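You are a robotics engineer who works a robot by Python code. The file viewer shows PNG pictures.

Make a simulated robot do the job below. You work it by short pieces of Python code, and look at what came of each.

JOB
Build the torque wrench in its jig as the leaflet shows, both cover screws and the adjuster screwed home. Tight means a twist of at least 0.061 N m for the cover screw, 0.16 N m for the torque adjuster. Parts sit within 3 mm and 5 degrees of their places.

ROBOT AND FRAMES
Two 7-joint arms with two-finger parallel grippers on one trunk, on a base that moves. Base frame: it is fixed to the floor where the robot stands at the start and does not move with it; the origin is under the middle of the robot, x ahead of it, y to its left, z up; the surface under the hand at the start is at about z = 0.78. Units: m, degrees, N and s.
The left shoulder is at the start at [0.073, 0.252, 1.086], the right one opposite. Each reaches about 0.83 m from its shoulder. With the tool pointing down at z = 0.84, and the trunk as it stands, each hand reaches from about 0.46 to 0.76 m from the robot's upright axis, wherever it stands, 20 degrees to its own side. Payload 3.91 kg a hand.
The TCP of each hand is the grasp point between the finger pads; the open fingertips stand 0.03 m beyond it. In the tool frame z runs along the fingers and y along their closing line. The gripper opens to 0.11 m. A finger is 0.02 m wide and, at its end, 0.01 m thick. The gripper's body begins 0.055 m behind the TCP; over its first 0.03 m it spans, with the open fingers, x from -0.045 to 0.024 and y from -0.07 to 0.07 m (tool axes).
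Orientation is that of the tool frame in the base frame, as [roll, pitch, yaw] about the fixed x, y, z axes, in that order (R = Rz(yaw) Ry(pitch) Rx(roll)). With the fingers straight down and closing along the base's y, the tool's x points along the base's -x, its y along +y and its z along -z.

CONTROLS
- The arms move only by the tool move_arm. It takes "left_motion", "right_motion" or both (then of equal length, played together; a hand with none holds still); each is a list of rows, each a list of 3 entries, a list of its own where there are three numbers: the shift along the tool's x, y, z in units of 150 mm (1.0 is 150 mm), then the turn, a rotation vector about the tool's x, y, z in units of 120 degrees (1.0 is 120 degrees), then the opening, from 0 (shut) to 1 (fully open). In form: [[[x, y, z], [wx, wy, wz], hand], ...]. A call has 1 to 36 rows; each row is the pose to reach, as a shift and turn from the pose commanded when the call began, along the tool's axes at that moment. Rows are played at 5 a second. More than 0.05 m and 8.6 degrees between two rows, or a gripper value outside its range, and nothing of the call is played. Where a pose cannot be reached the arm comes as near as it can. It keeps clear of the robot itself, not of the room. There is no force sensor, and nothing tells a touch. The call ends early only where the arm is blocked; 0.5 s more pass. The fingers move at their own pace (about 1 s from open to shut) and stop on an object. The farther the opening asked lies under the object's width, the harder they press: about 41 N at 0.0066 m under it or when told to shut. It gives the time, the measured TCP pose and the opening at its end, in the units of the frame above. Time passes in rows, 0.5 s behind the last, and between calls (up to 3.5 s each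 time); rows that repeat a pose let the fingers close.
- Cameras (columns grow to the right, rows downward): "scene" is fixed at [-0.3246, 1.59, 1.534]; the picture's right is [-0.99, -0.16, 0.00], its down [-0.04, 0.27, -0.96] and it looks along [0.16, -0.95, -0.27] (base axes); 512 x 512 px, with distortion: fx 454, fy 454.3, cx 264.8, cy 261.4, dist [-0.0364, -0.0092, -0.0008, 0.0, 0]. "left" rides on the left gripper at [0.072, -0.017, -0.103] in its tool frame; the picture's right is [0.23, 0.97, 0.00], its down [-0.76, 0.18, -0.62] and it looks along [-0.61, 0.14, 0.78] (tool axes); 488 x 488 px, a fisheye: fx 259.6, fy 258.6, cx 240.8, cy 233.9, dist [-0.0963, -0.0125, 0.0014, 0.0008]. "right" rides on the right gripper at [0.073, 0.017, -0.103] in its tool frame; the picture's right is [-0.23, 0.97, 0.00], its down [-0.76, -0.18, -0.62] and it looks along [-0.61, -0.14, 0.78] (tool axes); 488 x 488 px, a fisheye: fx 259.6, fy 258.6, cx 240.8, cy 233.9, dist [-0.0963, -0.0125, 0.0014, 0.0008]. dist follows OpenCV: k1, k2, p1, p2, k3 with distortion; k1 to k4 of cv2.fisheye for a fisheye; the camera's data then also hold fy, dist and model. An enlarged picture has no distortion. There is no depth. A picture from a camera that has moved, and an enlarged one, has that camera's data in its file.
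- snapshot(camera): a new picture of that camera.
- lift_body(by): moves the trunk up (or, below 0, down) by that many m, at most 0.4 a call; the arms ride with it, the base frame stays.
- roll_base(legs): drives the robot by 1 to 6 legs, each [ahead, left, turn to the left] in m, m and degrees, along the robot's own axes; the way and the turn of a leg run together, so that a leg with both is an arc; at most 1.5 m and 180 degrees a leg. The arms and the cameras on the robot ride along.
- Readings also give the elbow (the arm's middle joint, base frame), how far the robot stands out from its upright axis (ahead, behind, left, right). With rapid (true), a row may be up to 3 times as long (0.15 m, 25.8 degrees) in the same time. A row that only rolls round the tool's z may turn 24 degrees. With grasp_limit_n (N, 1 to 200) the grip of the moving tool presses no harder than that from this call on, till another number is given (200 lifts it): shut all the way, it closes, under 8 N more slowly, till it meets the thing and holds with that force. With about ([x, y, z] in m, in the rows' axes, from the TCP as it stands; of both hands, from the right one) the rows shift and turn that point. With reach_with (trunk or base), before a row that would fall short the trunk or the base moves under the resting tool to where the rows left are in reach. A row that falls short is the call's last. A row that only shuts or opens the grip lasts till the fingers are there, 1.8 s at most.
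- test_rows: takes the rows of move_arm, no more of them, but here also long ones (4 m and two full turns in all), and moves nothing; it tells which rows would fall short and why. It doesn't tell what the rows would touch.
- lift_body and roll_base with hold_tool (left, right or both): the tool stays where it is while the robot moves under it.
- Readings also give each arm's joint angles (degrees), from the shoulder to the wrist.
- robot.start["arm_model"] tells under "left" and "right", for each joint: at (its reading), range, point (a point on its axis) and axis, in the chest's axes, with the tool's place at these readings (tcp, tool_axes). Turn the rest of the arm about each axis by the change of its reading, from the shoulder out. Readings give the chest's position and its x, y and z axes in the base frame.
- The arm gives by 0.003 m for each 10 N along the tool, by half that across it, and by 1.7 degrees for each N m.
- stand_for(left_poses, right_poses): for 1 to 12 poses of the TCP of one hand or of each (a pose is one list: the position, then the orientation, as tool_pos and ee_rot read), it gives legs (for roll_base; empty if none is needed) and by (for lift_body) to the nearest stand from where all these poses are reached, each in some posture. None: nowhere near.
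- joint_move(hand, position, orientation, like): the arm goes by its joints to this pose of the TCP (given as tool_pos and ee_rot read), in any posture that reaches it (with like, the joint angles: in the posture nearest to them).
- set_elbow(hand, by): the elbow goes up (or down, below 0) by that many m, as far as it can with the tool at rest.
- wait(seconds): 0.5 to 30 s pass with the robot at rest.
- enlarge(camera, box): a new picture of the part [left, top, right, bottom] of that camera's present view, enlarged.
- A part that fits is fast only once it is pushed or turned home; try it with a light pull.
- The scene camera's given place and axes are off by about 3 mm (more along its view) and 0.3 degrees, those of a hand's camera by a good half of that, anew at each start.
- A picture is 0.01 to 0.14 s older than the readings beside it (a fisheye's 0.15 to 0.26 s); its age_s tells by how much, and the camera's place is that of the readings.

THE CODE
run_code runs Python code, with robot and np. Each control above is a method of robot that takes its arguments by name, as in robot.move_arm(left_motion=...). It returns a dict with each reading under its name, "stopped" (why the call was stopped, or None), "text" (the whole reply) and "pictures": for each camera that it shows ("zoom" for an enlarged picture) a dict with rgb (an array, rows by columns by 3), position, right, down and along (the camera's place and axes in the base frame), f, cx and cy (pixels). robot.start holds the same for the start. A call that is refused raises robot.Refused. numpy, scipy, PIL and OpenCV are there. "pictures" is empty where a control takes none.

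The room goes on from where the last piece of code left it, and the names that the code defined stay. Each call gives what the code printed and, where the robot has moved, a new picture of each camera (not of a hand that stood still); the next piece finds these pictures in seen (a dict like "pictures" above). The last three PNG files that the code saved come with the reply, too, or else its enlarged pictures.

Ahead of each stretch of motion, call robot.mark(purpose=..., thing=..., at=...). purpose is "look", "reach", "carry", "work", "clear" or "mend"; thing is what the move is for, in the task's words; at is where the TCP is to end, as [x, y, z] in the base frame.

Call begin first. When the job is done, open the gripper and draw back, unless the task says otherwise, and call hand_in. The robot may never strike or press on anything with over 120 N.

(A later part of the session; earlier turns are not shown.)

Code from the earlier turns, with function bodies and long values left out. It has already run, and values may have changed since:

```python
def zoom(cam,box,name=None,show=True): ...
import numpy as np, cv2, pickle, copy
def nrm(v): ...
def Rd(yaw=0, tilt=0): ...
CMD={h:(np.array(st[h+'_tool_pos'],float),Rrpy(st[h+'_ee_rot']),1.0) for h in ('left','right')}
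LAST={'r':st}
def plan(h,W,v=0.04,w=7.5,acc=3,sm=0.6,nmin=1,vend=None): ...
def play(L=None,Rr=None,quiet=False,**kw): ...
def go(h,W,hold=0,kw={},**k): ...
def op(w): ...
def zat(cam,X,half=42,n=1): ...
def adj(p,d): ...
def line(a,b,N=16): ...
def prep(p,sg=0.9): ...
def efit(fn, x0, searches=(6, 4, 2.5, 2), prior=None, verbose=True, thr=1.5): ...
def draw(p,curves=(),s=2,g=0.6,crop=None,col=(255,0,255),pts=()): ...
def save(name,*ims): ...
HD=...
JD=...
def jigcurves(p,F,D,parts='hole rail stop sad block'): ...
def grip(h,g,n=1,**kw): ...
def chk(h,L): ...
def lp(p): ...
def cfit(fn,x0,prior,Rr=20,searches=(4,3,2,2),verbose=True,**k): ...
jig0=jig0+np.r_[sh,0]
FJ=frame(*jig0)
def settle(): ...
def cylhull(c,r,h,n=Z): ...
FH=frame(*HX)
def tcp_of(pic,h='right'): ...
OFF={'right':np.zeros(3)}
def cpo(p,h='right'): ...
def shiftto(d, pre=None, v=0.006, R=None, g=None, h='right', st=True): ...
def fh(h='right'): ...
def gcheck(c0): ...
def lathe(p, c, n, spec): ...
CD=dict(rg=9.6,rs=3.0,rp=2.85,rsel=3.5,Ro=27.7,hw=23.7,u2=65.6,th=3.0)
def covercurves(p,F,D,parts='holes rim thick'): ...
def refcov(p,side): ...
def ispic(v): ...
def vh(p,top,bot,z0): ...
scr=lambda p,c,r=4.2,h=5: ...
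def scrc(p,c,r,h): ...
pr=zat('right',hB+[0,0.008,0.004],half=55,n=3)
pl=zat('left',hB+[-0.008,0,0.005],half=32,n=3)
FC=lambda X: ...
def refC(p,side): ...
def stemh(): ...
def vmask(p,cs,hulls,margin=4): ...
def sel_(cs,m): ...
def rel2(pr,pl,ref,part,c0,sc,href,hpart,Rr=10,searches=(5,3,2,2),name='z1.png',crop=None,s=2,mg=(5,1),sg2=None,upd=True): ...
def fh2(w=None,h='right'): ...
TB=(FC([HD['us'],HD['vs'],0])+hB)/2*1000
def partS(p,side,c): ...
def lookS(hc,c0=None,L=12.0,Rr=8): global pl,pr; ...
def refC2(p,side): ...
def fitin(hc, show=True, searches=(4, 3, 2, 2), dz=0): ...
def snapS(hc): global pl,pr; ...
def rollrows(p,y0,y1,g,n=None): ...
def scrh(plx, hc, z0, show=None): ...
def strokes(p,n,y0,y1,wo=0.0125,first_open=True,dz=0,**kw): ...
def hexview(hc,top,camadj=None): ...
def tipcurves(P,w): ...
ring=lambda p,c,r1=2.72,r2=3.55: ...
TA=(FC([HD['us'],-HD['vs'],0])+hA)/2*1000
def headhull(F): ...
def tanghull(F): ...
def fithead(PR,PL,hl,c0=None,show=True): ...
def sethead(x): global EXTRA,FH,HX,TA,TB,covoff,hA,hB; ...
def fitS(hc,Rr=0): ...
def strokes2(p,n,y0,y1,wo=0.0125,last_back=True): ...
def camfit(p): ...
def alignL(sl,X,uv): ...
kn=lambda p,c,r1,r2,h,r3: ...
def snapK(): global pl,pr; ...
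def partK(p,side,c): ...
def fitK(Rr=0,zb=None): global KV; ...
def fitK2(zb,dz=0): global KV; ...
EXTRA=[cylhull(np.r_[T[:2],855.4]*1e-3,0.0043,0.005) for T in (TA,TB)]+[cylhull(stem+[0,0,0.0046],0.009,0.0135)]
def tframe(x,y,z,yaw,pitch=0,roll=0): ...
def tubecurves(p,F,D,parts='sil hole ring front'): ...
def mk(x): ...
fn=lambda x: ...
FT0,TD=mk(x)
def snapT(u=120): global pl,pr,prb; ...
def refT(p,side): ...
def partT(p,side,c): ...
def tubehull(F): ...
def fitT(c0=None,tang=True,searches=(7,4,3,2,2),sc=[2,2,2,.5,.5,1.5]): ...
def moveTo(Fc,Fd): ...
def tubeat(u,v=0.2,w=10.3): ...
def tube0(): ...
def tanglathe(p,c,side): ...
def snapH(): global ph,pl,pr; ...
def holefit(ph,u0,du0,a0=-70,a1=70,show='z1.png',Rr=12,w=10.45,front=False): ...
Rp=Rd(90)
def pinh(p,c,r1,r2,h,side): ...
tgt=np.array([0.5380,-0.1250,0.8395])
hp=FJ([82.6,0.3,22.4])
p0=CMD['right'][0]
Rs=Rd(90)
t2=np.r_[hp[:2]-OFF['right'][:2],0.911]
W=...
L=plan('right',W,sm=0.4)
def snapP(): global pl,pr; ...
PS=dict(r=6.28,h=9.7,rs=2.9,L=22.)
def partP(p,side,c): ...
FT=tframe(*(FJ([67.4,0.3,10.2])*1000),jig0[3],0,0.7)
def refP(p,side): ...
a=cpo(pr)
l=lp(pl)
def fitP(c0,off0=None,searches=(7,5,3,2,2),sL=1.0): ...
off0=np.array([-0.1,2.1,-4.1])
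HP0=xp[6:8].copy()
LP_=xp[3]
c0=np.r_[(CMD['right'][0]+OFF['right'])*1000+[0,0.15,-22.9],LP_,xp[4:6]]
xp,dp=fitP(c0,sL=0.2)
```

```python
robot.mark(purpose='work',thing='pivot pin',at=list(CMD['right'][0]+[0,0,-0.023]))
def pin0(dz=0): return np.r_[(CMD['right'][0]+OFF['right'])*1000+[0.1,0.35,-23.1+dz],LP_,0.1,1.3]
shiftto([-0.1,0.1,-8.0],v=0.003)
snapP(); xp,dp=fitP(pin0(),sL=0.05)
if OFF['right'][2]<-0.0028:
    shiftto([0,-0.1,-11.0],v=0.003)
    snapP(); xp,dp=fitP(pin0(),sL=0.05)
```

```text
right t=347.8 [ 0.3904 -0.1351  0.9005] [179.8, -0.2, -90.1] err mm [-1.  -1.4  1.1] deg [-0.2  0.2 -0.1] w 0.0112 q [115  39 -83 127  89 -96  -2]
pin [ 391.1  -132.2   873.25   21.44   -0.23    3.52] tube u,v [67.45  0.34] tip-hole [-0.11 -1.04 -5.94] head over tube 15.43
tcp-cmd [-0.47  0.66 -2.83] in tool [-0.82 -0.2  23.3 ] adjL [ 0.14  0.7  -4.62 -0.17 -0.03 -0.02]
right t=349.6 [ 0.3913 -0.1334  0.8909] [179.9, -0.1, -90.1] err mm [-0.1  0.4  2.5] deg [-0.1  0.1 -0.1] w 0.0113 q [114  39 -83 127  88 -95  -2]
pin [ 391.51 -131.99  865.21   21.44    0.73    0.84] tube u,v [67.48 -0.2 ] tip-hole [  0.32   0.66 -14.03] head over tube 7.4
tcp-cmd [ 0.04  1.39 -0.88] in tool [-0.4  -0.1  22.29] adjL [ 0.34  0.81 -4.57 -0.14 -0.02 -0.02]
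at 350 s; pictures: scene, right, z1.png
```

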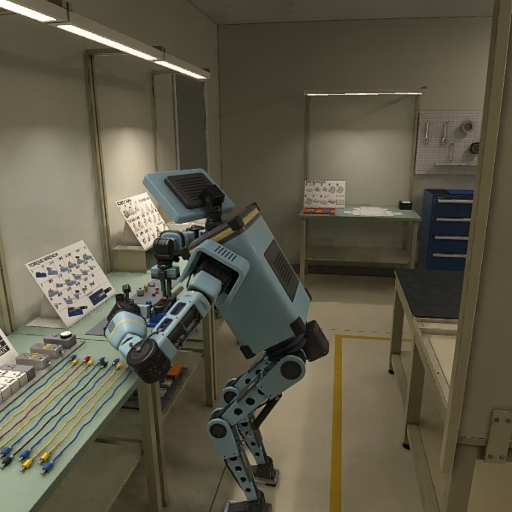

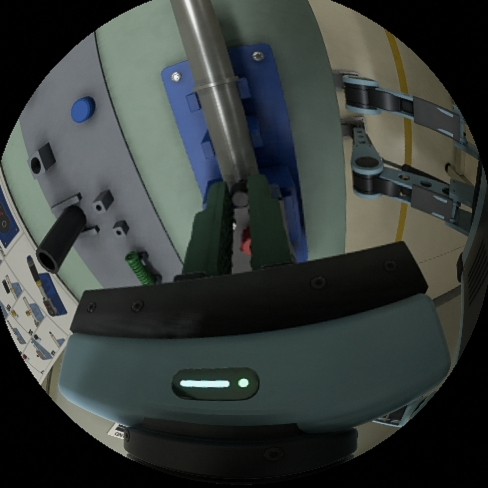

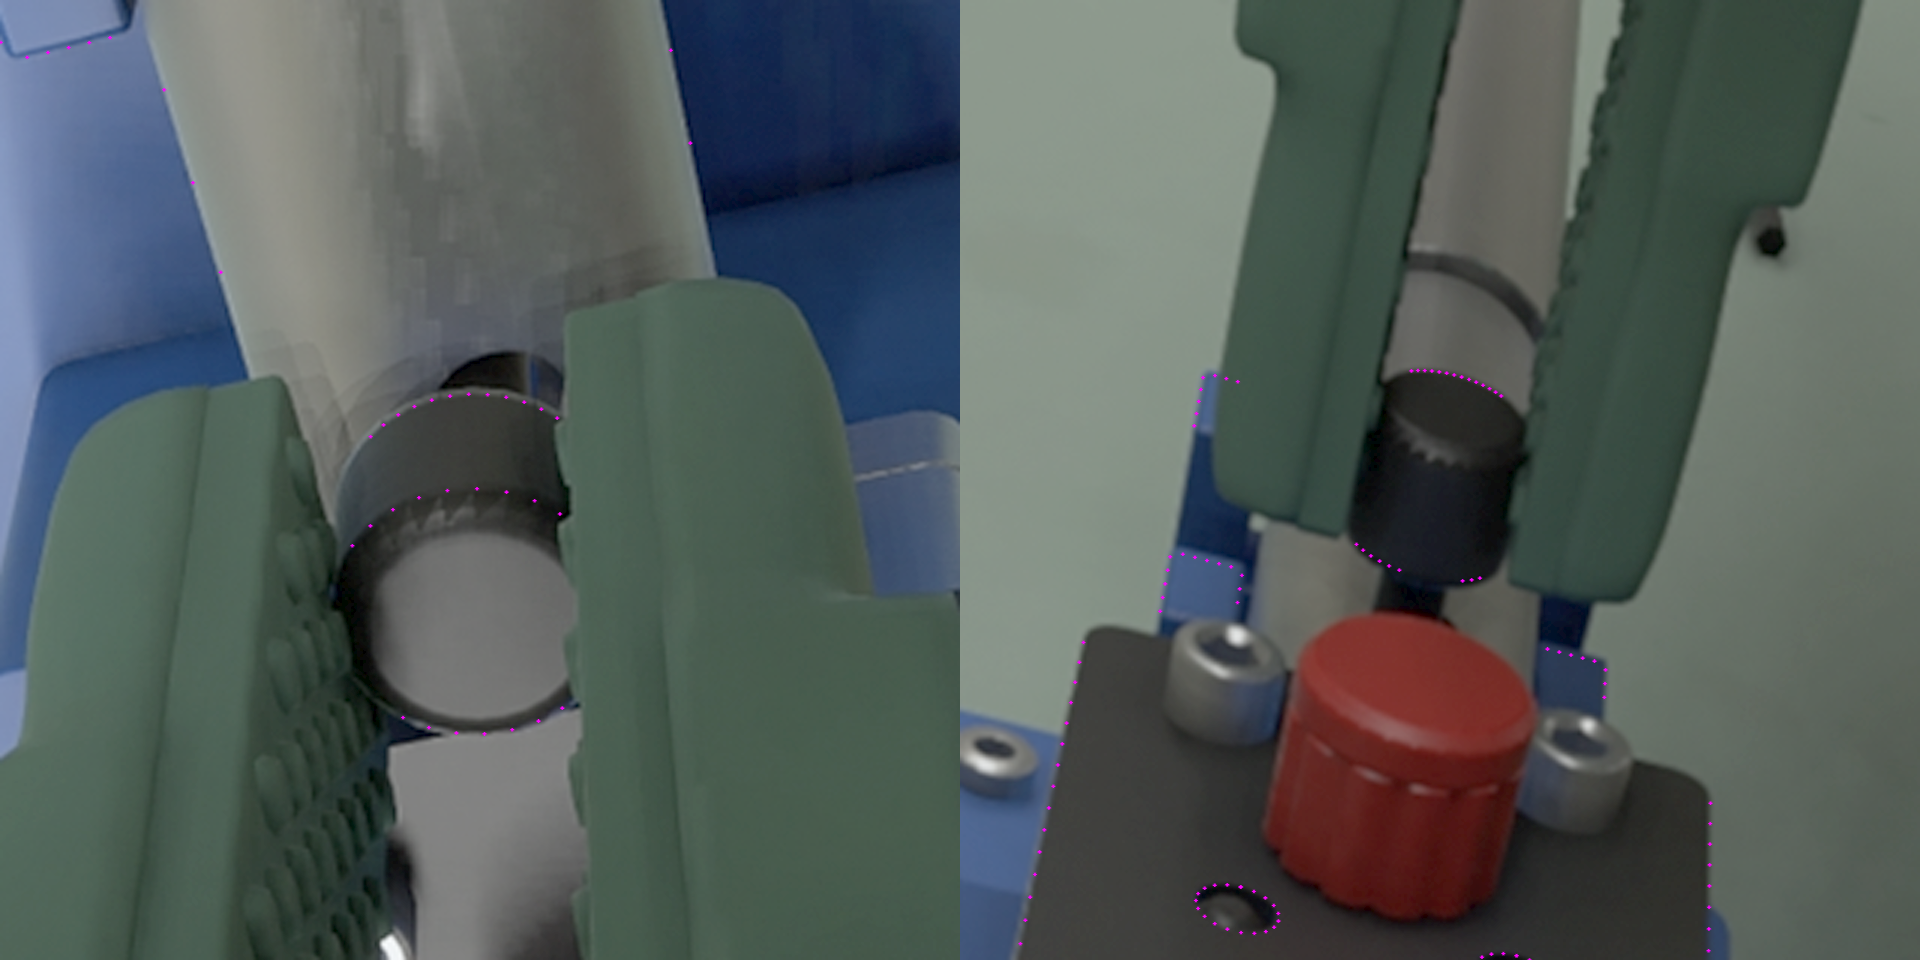

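```python
shiftto([-0.45,-0.1,-3.0],v=0.0015)
snapP(); HP0=xp[6:8].copy(); xp,dp=fitP(pin0(0.5),sL=0.05)
```

```text
right t=350.9 [ 0.3911 -0.1339  0.889 ] [179.9, -0.1, -90.1] err mm [ 0.2 -0.   3.6] deg [-0.1  0.1 -0.1] w 0.0113 q [114  39 -84 127  87 -95  -2]
pin [ 391.34 -132.35  864.27   21.44    0.42    1.24] tube u,v [67.48 -0.04] tip-hole [  0.15   0.08 -14.98] head over tube 6.45
tcp-cmd [ 0.54  1.51 -0.56] in tool [-0.03  0.12 20.56] adjL [ 0.29  0.94 -4.61 -0.11 -0.02 -0.01]
at 351 s; pictures: scene, z1.png
```

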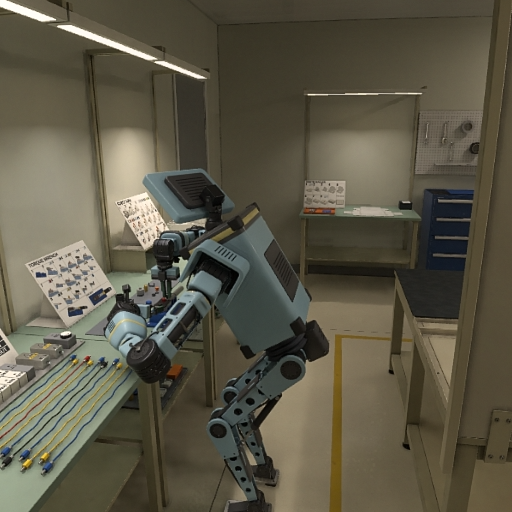

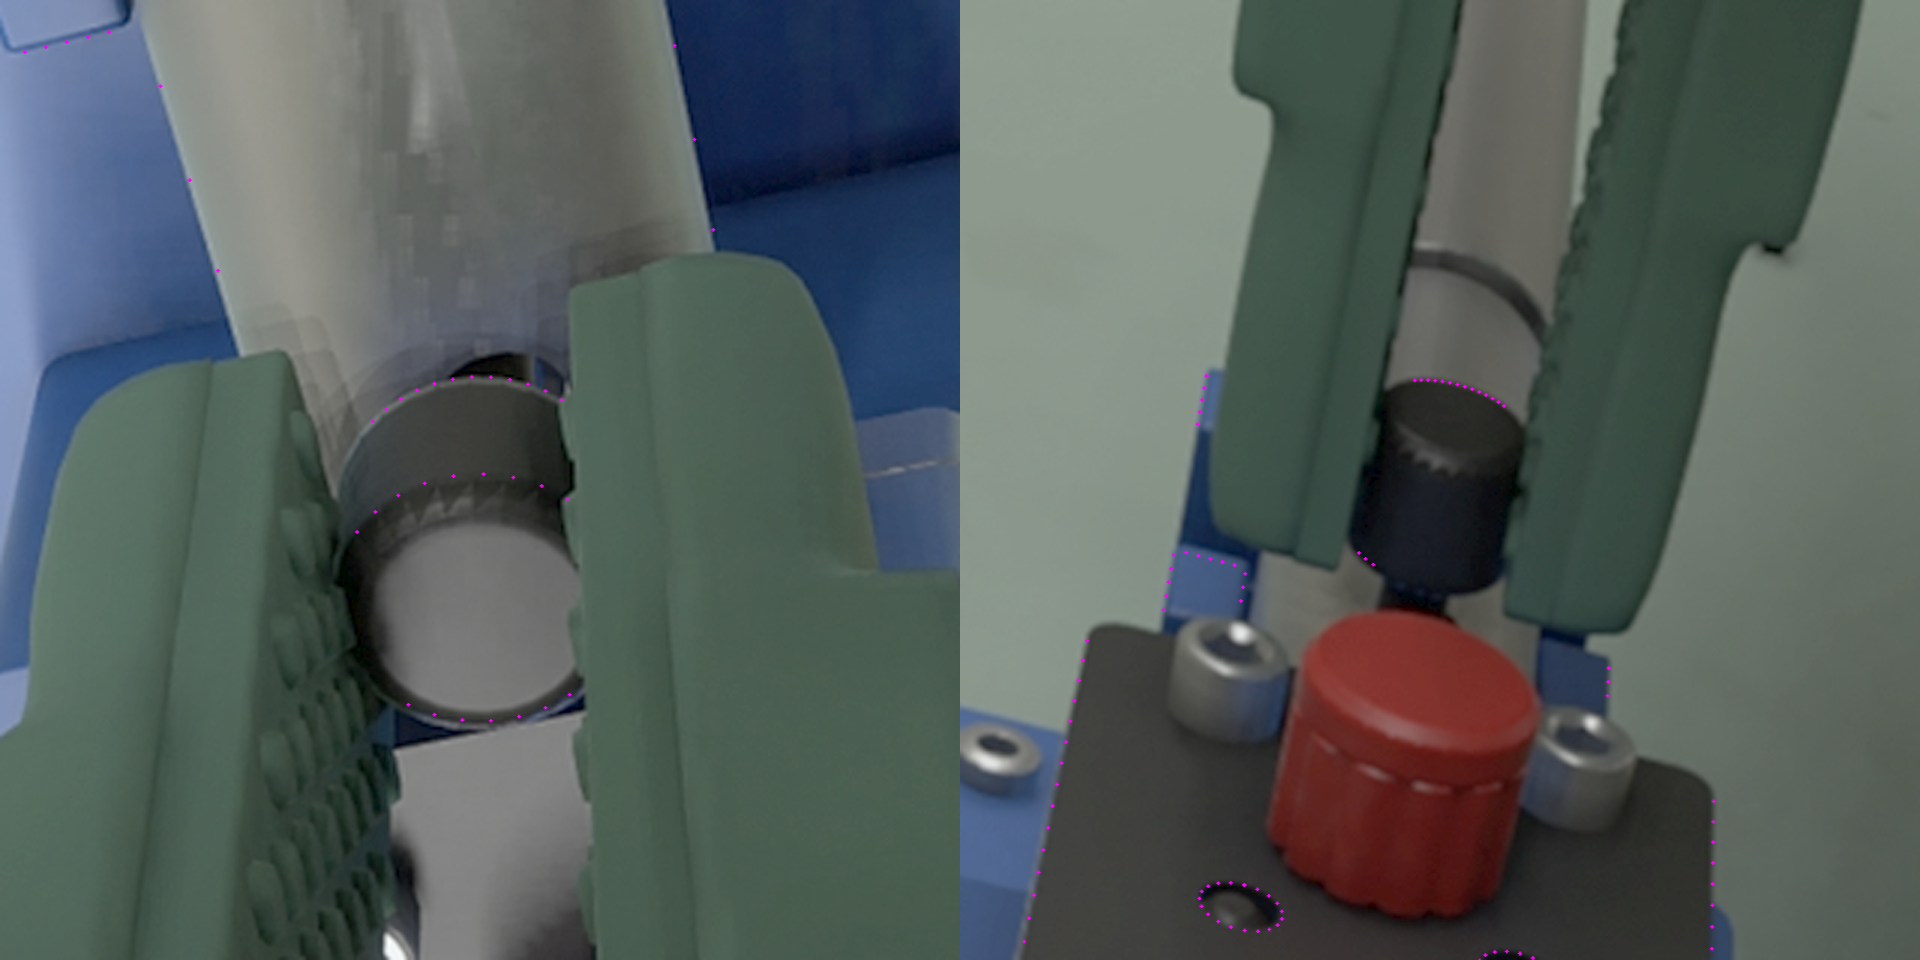

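```python
plP0=pl; prP0=pr
r=robot.wait(seconds=2); LAST['r']=r
snapP(); xp2,dp=fitP(xp[:6],sL=0.05,searches=(4,3,2,2))
print(r['text'][:900])
```

```text
pin [ 391.34 -132.17  864.15   21.44    0.63    1.69] tube u,v [67.23 -0.02] tip-hole [  0.03  -0.24 -15.09] head over tube 6.33
tcp-cmd [ 0.51  1.43 -0.83] in tool [-0.29  0.08 20.4 ] adjL [ 0.32  0.79 -4.65 -0.14 -0.02 -0.02]
clock: 353.4
left_tool_pos: [0.3887, 0.1008, 0.9]
left_ee_rot: [179.9, -74.9, -89.7]
left_gripper_width: 0.1099
left_joint angles: [59.8, 56.5, -44.8, 126.3, 116.3, -42.1, 121.9]
left_elbow: [0.1927, 0.5197, 0.9202]
right_tool_pos: [0.3909, -0.1333, 0.8886]
right_ee_rot: [179.9, -0.2, -90.1]
right_gripper_width: 0.0116
right_joint angles: [113.9, 38.9, -83.7, 127.0, 87.0, -94.9, -2.3]
right_elbow: [0.3468, -0.4377, 1.0544]
trunk travel left (down, up): [-0.35, 0.164]
robot x, y, heading: [-0.0005, -0.0024, -0.2]
stands out: [0.458, 0.307, 0.596, 0.504]
chest position: [0.0562, -0.0, 1.0944]
chest axes: [[0.8586, 0.0, -0.5127], [0.0, 1.0, 0.0], [0.5127, 0.0, 0.8586]]
at 353 s; pictures: scene, z1.png
```

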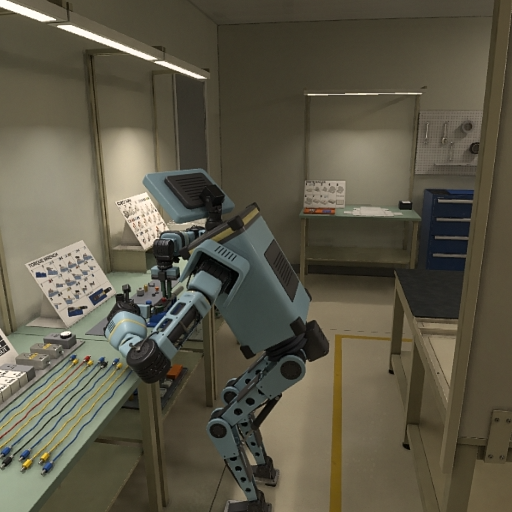

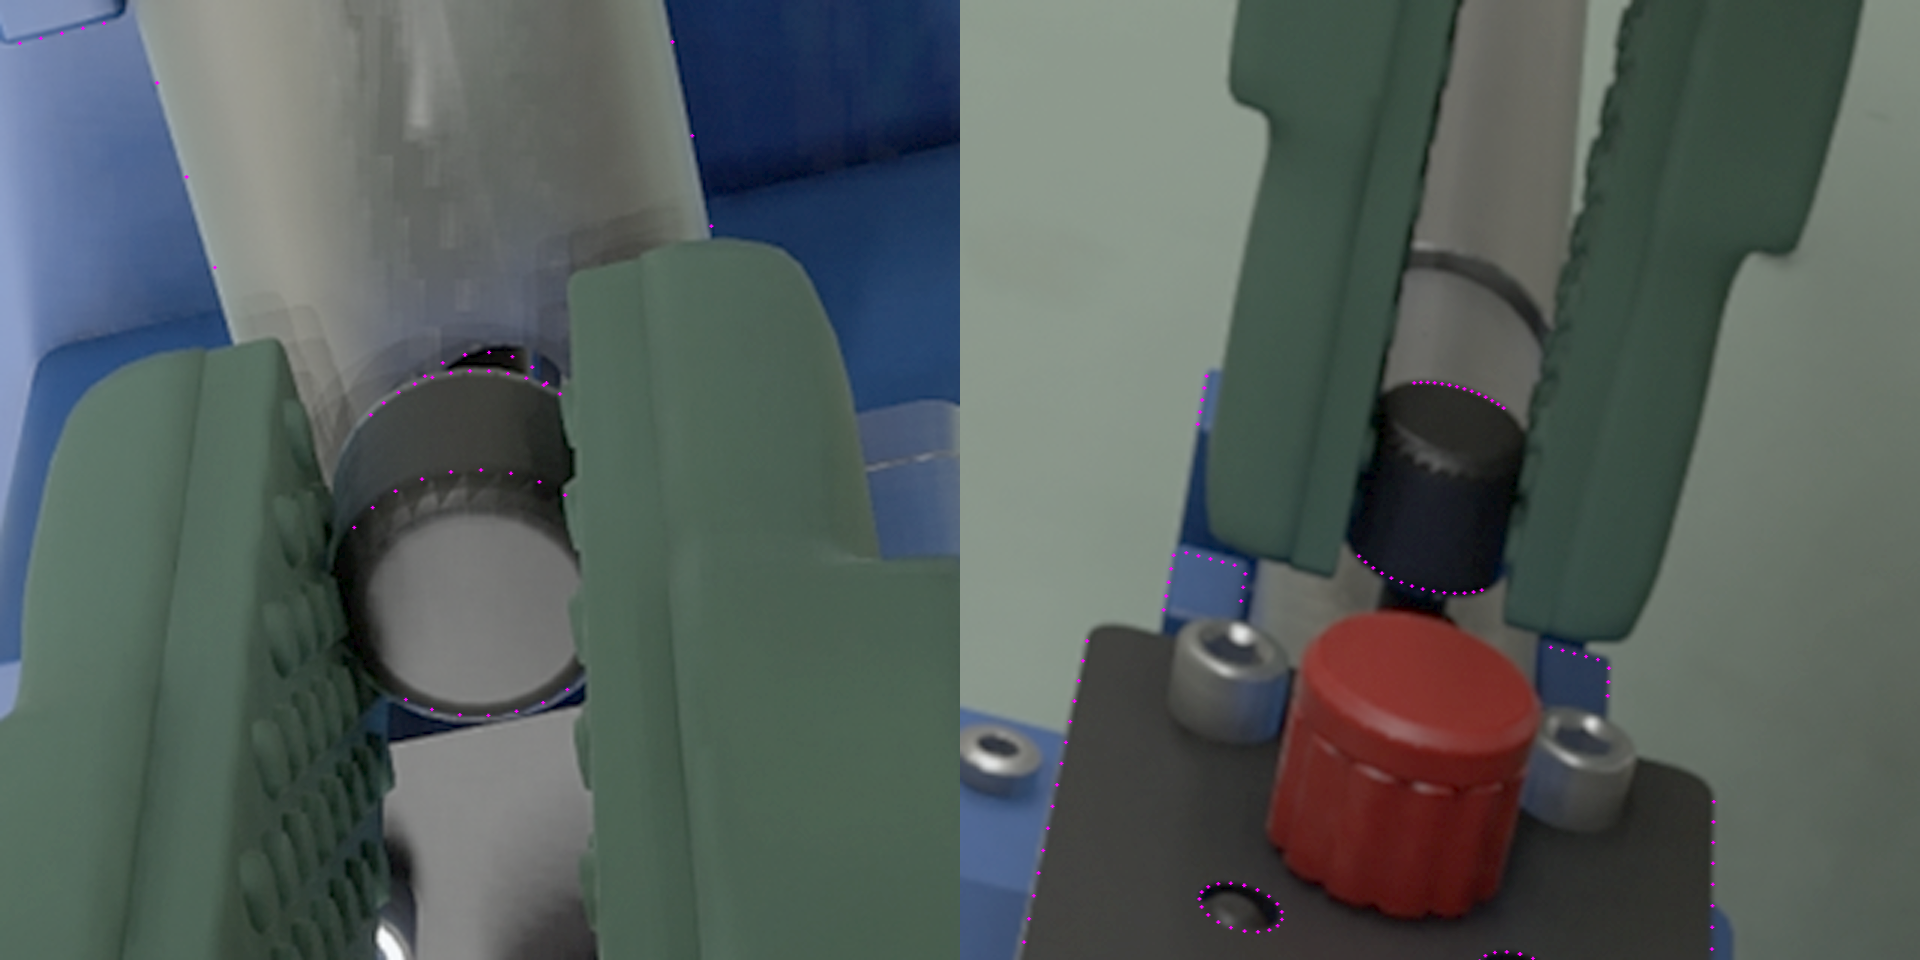

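```python
OFF['right']=np.array([0.2,1.3,-4.0])*1e-3
p0=CMD['right'][0]; pt=np.r_[xp2[:2]*1e-3-OFF['right'][:2],0.9005]
robot.mark(purpose='work',thing='pivot pin',at=[pt[0],pt[1],0.886])
go('right',[(p0+[0,0,0.003],Rs,0,0.003)])
grip('right',op(0.017))
go('right',[(pt,Rs,op(0.016),0.008)])
grip('right',0)
go('right',[(np.r_[pt[:2],0.8868],Rs,0,0.002)]); settle()
snapP(); a=cpo(pr); l=lp(pl)
save('z1.png',draw(a,s=3,crop=(hp,160)),draw(l,s=3,crop=(hp+[0,0,0.01],160)))
```

```text
right t=354.1 [ 0.3912 -0.1335  0.8883] [179.9, -0.1, -90.1] err mm [ 0.3  0.4 -0.1] deg [-0.1  0.1 -0.1] w 0.0116 q [114  39 -84 127  87 -95  -2]
right t=354.7 [ 0.391  -0.1332  0.8883] [179.9, -0.1, -90.1] err mm [ 0.1  0.7 -0.1] deg [-0.1  0.1 -0.1] w 0.0173 q [114  39 -84 127  87 -95  -2]
right t=355.8 [ 0.3907 -0.1324  0.9015] [179.8, -0.1, -90.1] err mm [-0.4  1.1  1. ] deg [-0.1  0.2 -0.1] w 0.0166 q [115  39 -82 127  89 -96  -2]
right t=356.3 [ 0.3908 -0.1325  0.9016] [179.8, -0.1, -90.1] err mm [-0.3  1.   1.1] deg [-0.1  0.2 -0.1] w 0.0 q [115  39 -82 127  89 -96  -2]
right t=358.6 [ 0.3907 -0.1329  0.8911] [-180.0, -0.1, -90.1] err mm [-0.4  0.6  4.3] deg [-0.1  0.  -0.1] w 0.0 q [114  39 -83 127  87 -95  -2]
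at 359 s; pictures: scene, right, z1.png
```

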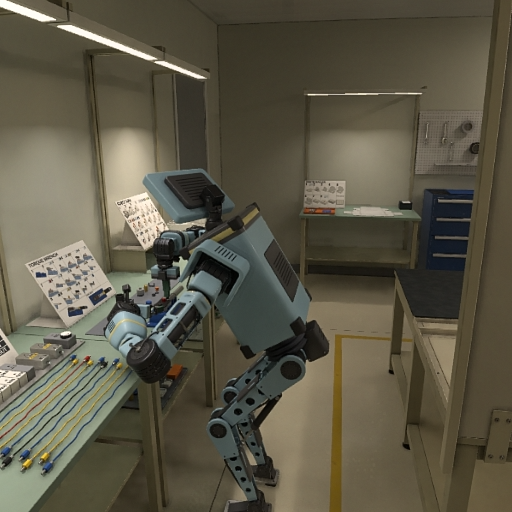

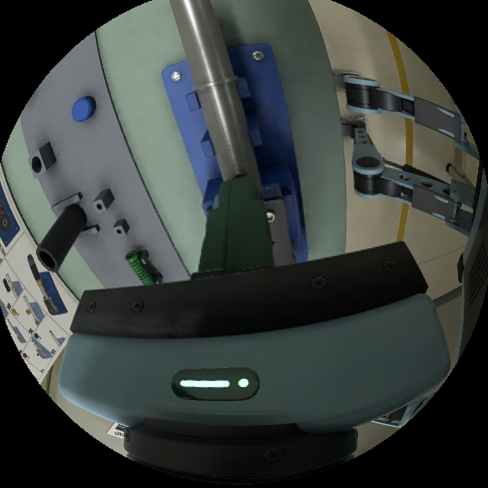

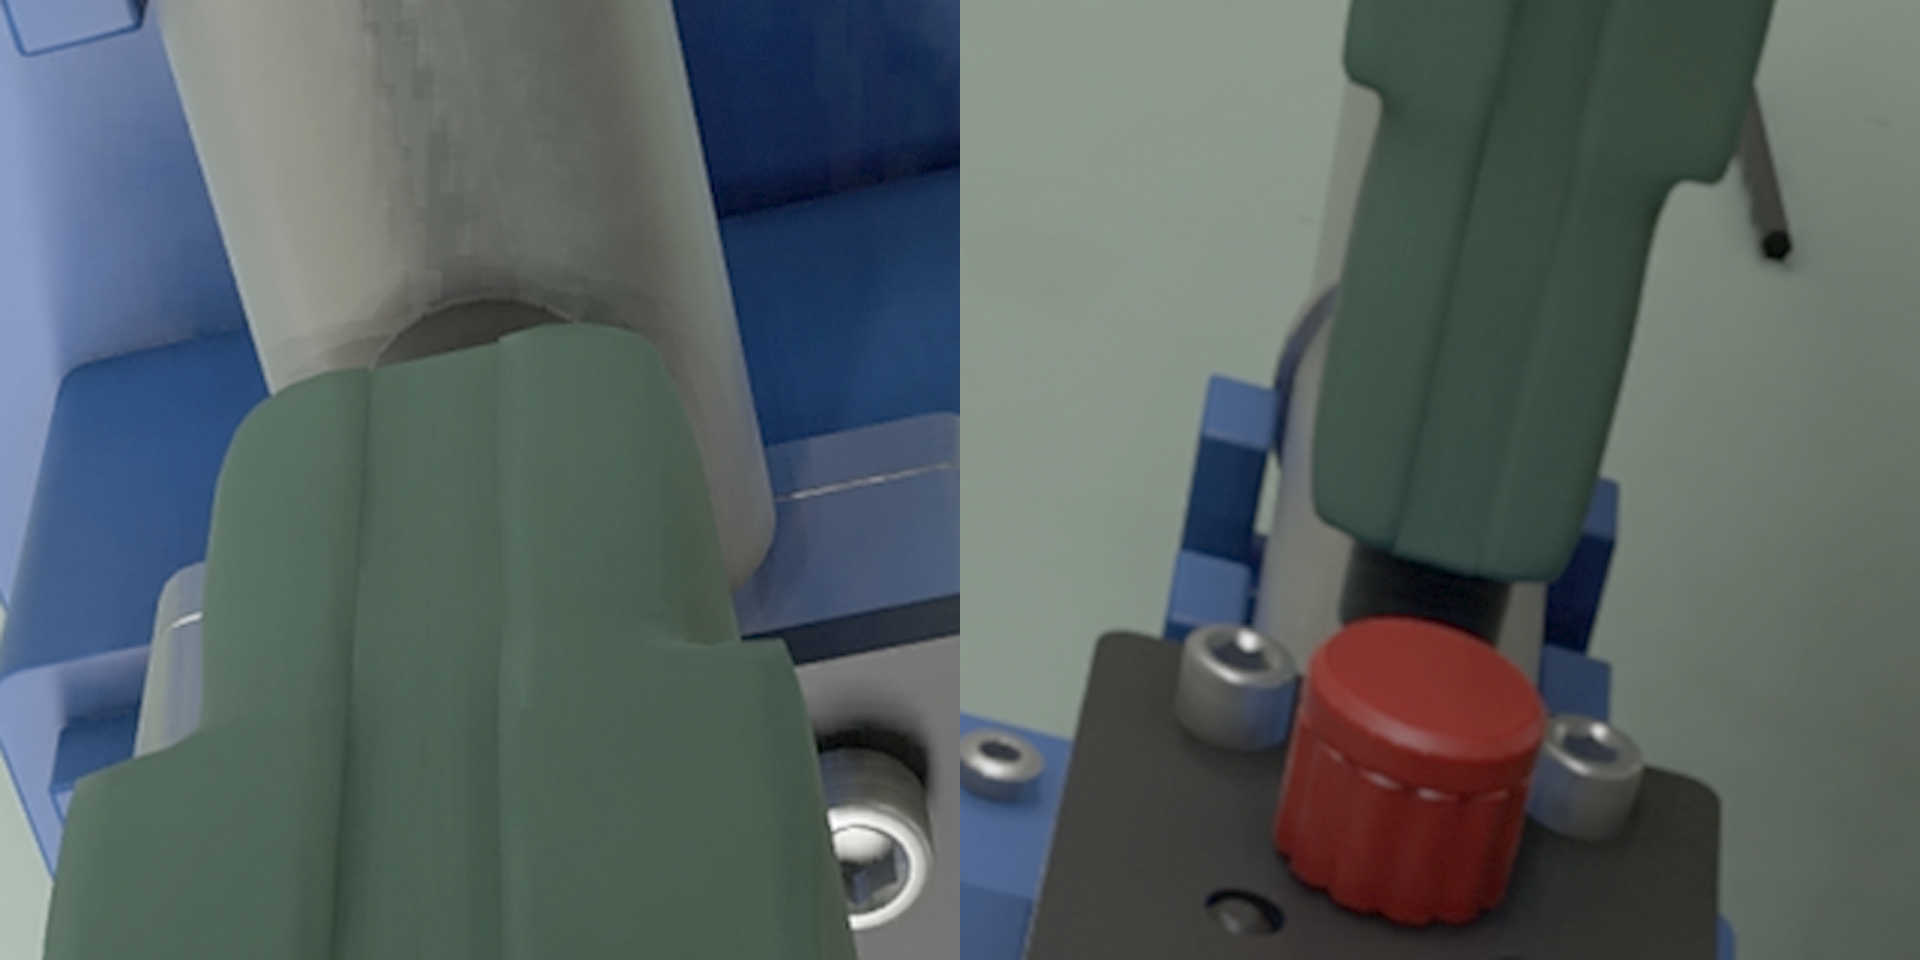

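```python
def tcpfit(dz=0):
    a0=cpo(pr); a0['_g']=prep(pr); cs=jigcurves(a0,FJ,JD,'sad')+[FJ(line([JD['bu2'],s*15,0],[JD['bu2'],s*33,0],10)) for s in (1,-1)]; cs=sel_(cs,vmask(a0,cs,fh()+tubehull(FT),3))
    def cam(x):
        q=dict(a0); q['position']=a0['position']+np.array(x[:3])*1e-3; return q
    x0=np.array([0,0,dz]); x=cfit(lambda x:[(cam(x),cs)],x0,lambda y:(y-x0)/np.r_[1,1,2],Rr=8,verbose=False)
    t,_=tcp_of(cam(x)); return t*1000
def tipz(plx):
    # shift of the fingertips between two left pictures, by template
    return plx
t1=tcpfit(4); plP1=pl
shiftto([0,0,-3.0],v=0.002); snapP(); t2=tcpfit(7); print(t1,t2)
save('z1.png',draw(lp(plP1),s=4,crop=(hp+[0,0,0.01],120)),draw(lp(pl),s=4,crop=(hp+[0,0,0.01],120)))
```

```text
right t=359.8 [ 0.3907 -0.1329  0.8911] [-179.8, -0.1, -90.1] err mm [-0.4  0.6  7.3] deg [-0.1 -0.2 -0.1] w 0.0 q [114  39 -83 127  87 -95  -2]
[ 391.2992 -131.8801  888.1721] [ 391.3509 -131.8971  888.0769]
at 360 s; pictures: scene, z1.png
```

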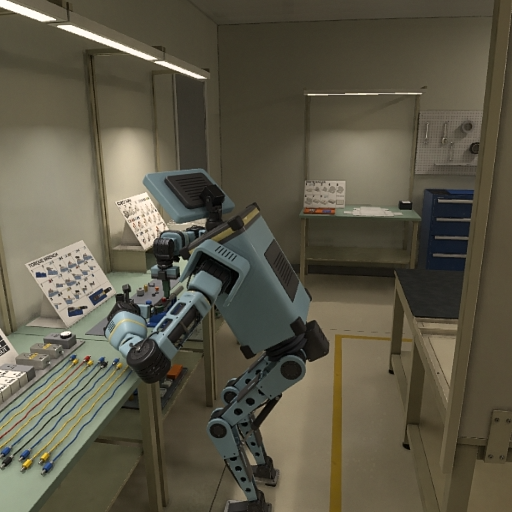

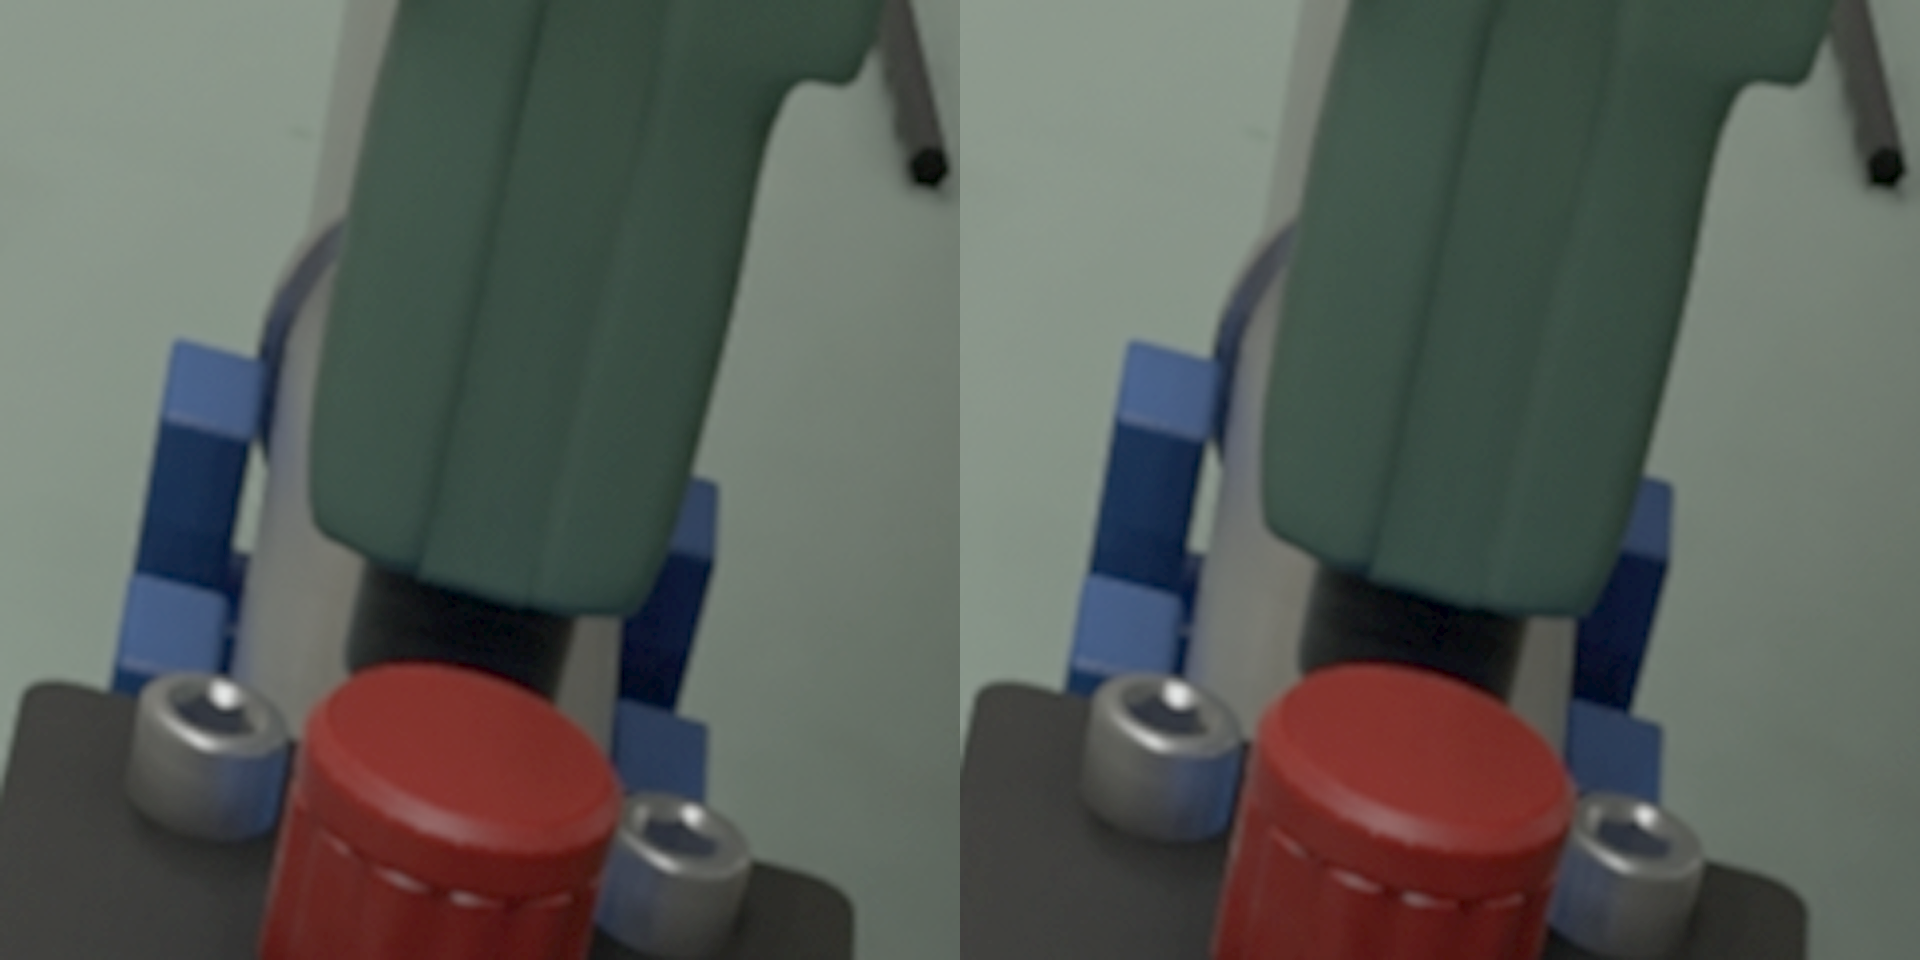

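```python
OFF['right']=np.array([0.0,1.6,-3.0])*1e-3
sethead([390.8,-51.2,-89.7]); print(TB)
kn=FH([HD['usel'],0,0])*1000; yB=np.degrees(np.arctan2(kn[1]-TB[1],kn[0]-TB[0])); print(yB)
Rb=Rd(yB); tB=np.r_[TB[:2]*1e-3-OFF['right'][:2],0.8505+0.003+0.030+0.016]+Rb@[0.0025,0,0]
robot.mark(purpose='look',thing='cover screw (measure the grip that tightened it)',at=list(tB))
p0=CMD['right'][0]
go('right',[(p0+[0,0,0.014],Rs,0,0.01),(np.r_[(p0[:2]+tB[:2])/2,0.903],Rd(110),op(0.008),0.015),(tB,Rb,op(0.014),0.012)],sm=0.4); settle()
EXTRA=[cylhull(np.r_[T[:2],855.4]*1e-3,0.0043,0.005) for T in (TA,TB)]+[cylhull(FH([HD['usel'],0,17.6]),0.009,0.0135),cylhull(FJ([82.6,0,32]),0.0066,0.010)]
pr=zat('right',np.r_[TB[:2],854]*1e-3,half=45,n=3); pl=zat('left',np.r_[TB[:2],856]*1e-3,half=30,n=3)
a=cpo(pr); l=lp(pl)
save('z1.png',draw(a,ring(a,np.r_[TB[:2],855.35])+refC(a,'left')),draw(l,refC(l,'left')))
```

```text
[ 403.8644 -107.9762  850.5   ]
130.52883761377456
right t=362.8 [ 0.4053 -0.1112  0.9003] [180.0, -0.2, -49.7] err mm [-0.2  0.3  0.8] deg [-0.15 -0.13 -0.23] w 0.014 q [115  34 -83 123  88 -96 -42]
at 363 s; pictures: scene, right, z1.png
```

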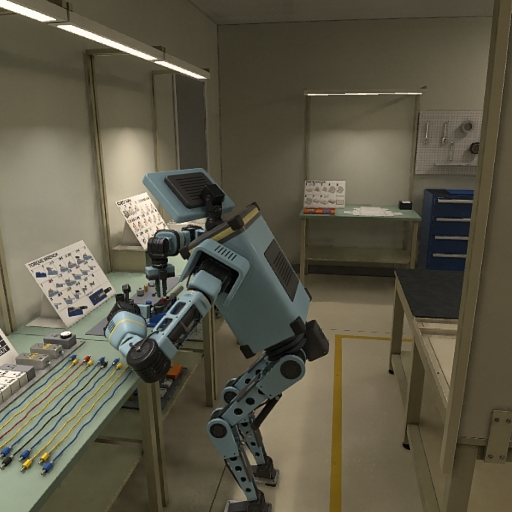

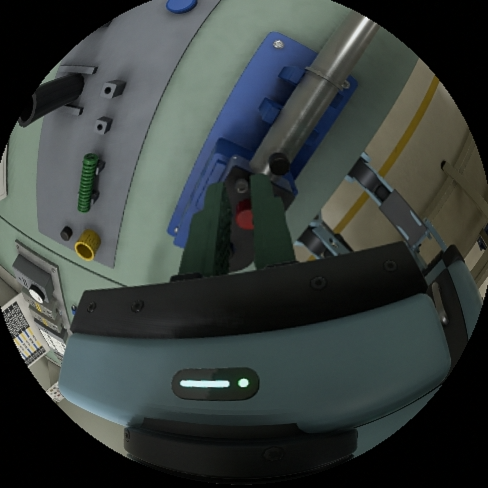

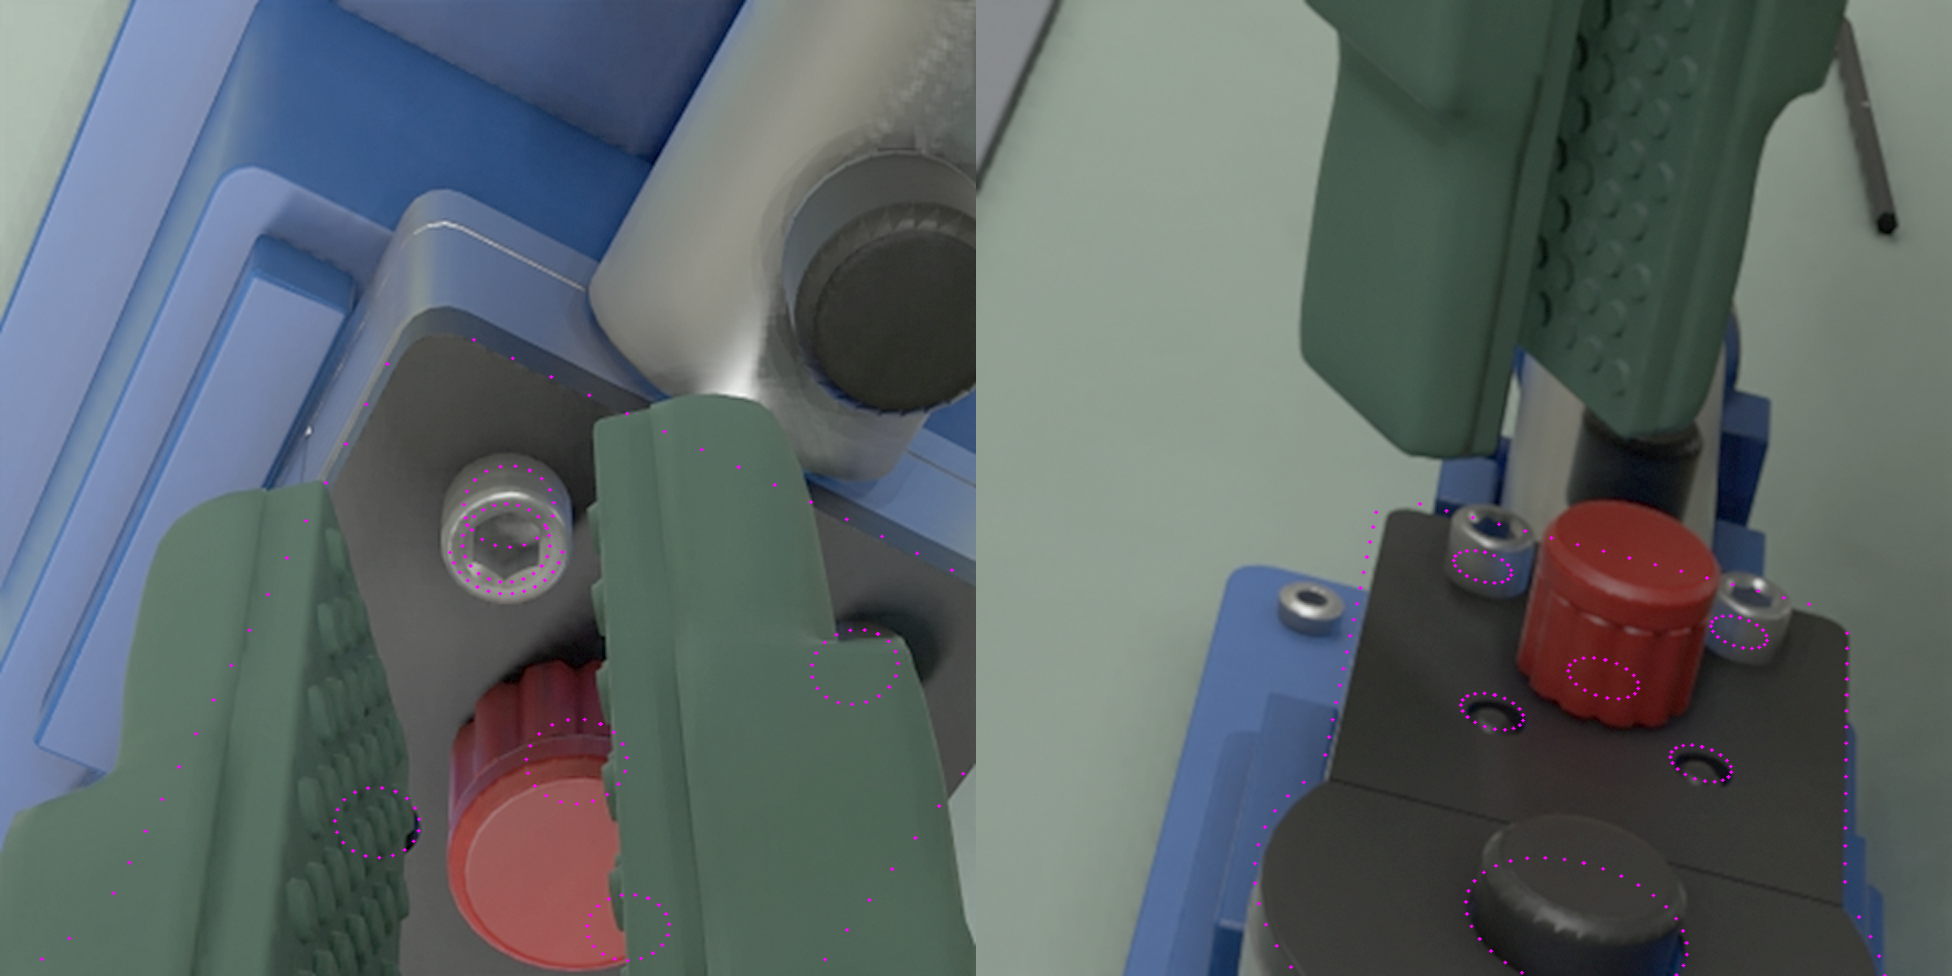

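```python
shiftto([0,0,-13.7],v=0.006,st=False)
grip('right',0,grasp_limit_n=35); settle()
def scrpos(name):
    q=zat('right',np.r_[TB[:2],854]*1e-3,half=24,n=3) if name is None else name
    return q
box=None
def fixedzoom():
    ps=[zoom('right',[215,172,263,220]) for _ in range(3)]; p=ps[0]; p['rgb']=np.mean([q['rgb'] for q in ps],0).round().astype(np.uint8); return p
G0=fixedzoom(); pl0=zat('left',np.r_[TB[:2],856]*1e-3,half=30,n=3); r0=LAST['r']['right_tool_pos']
shiftto([0,0,-5.5],v=0.0015)
G1=fixedzoom(); pl1=zat('left',np.r_[TB[:2],856]*1e-3,half=30,n=3); r1=LAST['r']['right_tool_pos']
print(r0,r1,CMD['right'][0])
save('z1.png',draw(G0),draw(G1)); save('z2.png',draw(lp(pl0),s=4,crop=(np.r_[TB[:2],856]*1e-3,120)),draw(lp(pl1),s=4,crop=(np.r_[TB[:2],856]*1e-3,120)))
```

```text
right t=364.7 [ 0.4053 -0.1108  0.8859] [-179.9, -0.2, -49.7] err mm [-0.2  0.7  0.1] deg [-0.09 -0.21 -0.23] w 0.014 q [114  34 -84 123  86 -95 -43]
right t=365.5 [ 0.4053 -0.1108  0.8859] [-179.9, 0.0, -49.4] err mm [-0.2  0.7  0.1] deg [ 0.07 -0.08  0.07] w 0.0067 q [114  34 -84 123  86 -95 -43]
right t=367.3 [ 0.4052 -0.1108  0.8859] [-179.8, -0.1, -49.4] err mm [-0.3  0.7  5.6] deg [ 0.05 -0.22  0.07] w 0.0067 q [114  34 -84 123  86 -95 -43]
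[0.4053, -0.1108, 0.8859] [0.4052, -0.1108, 0.8859] [ 0.4055 -0.1115  0.8803]
at 368 s; pictures: scene, right, z1.png, z2.png
```

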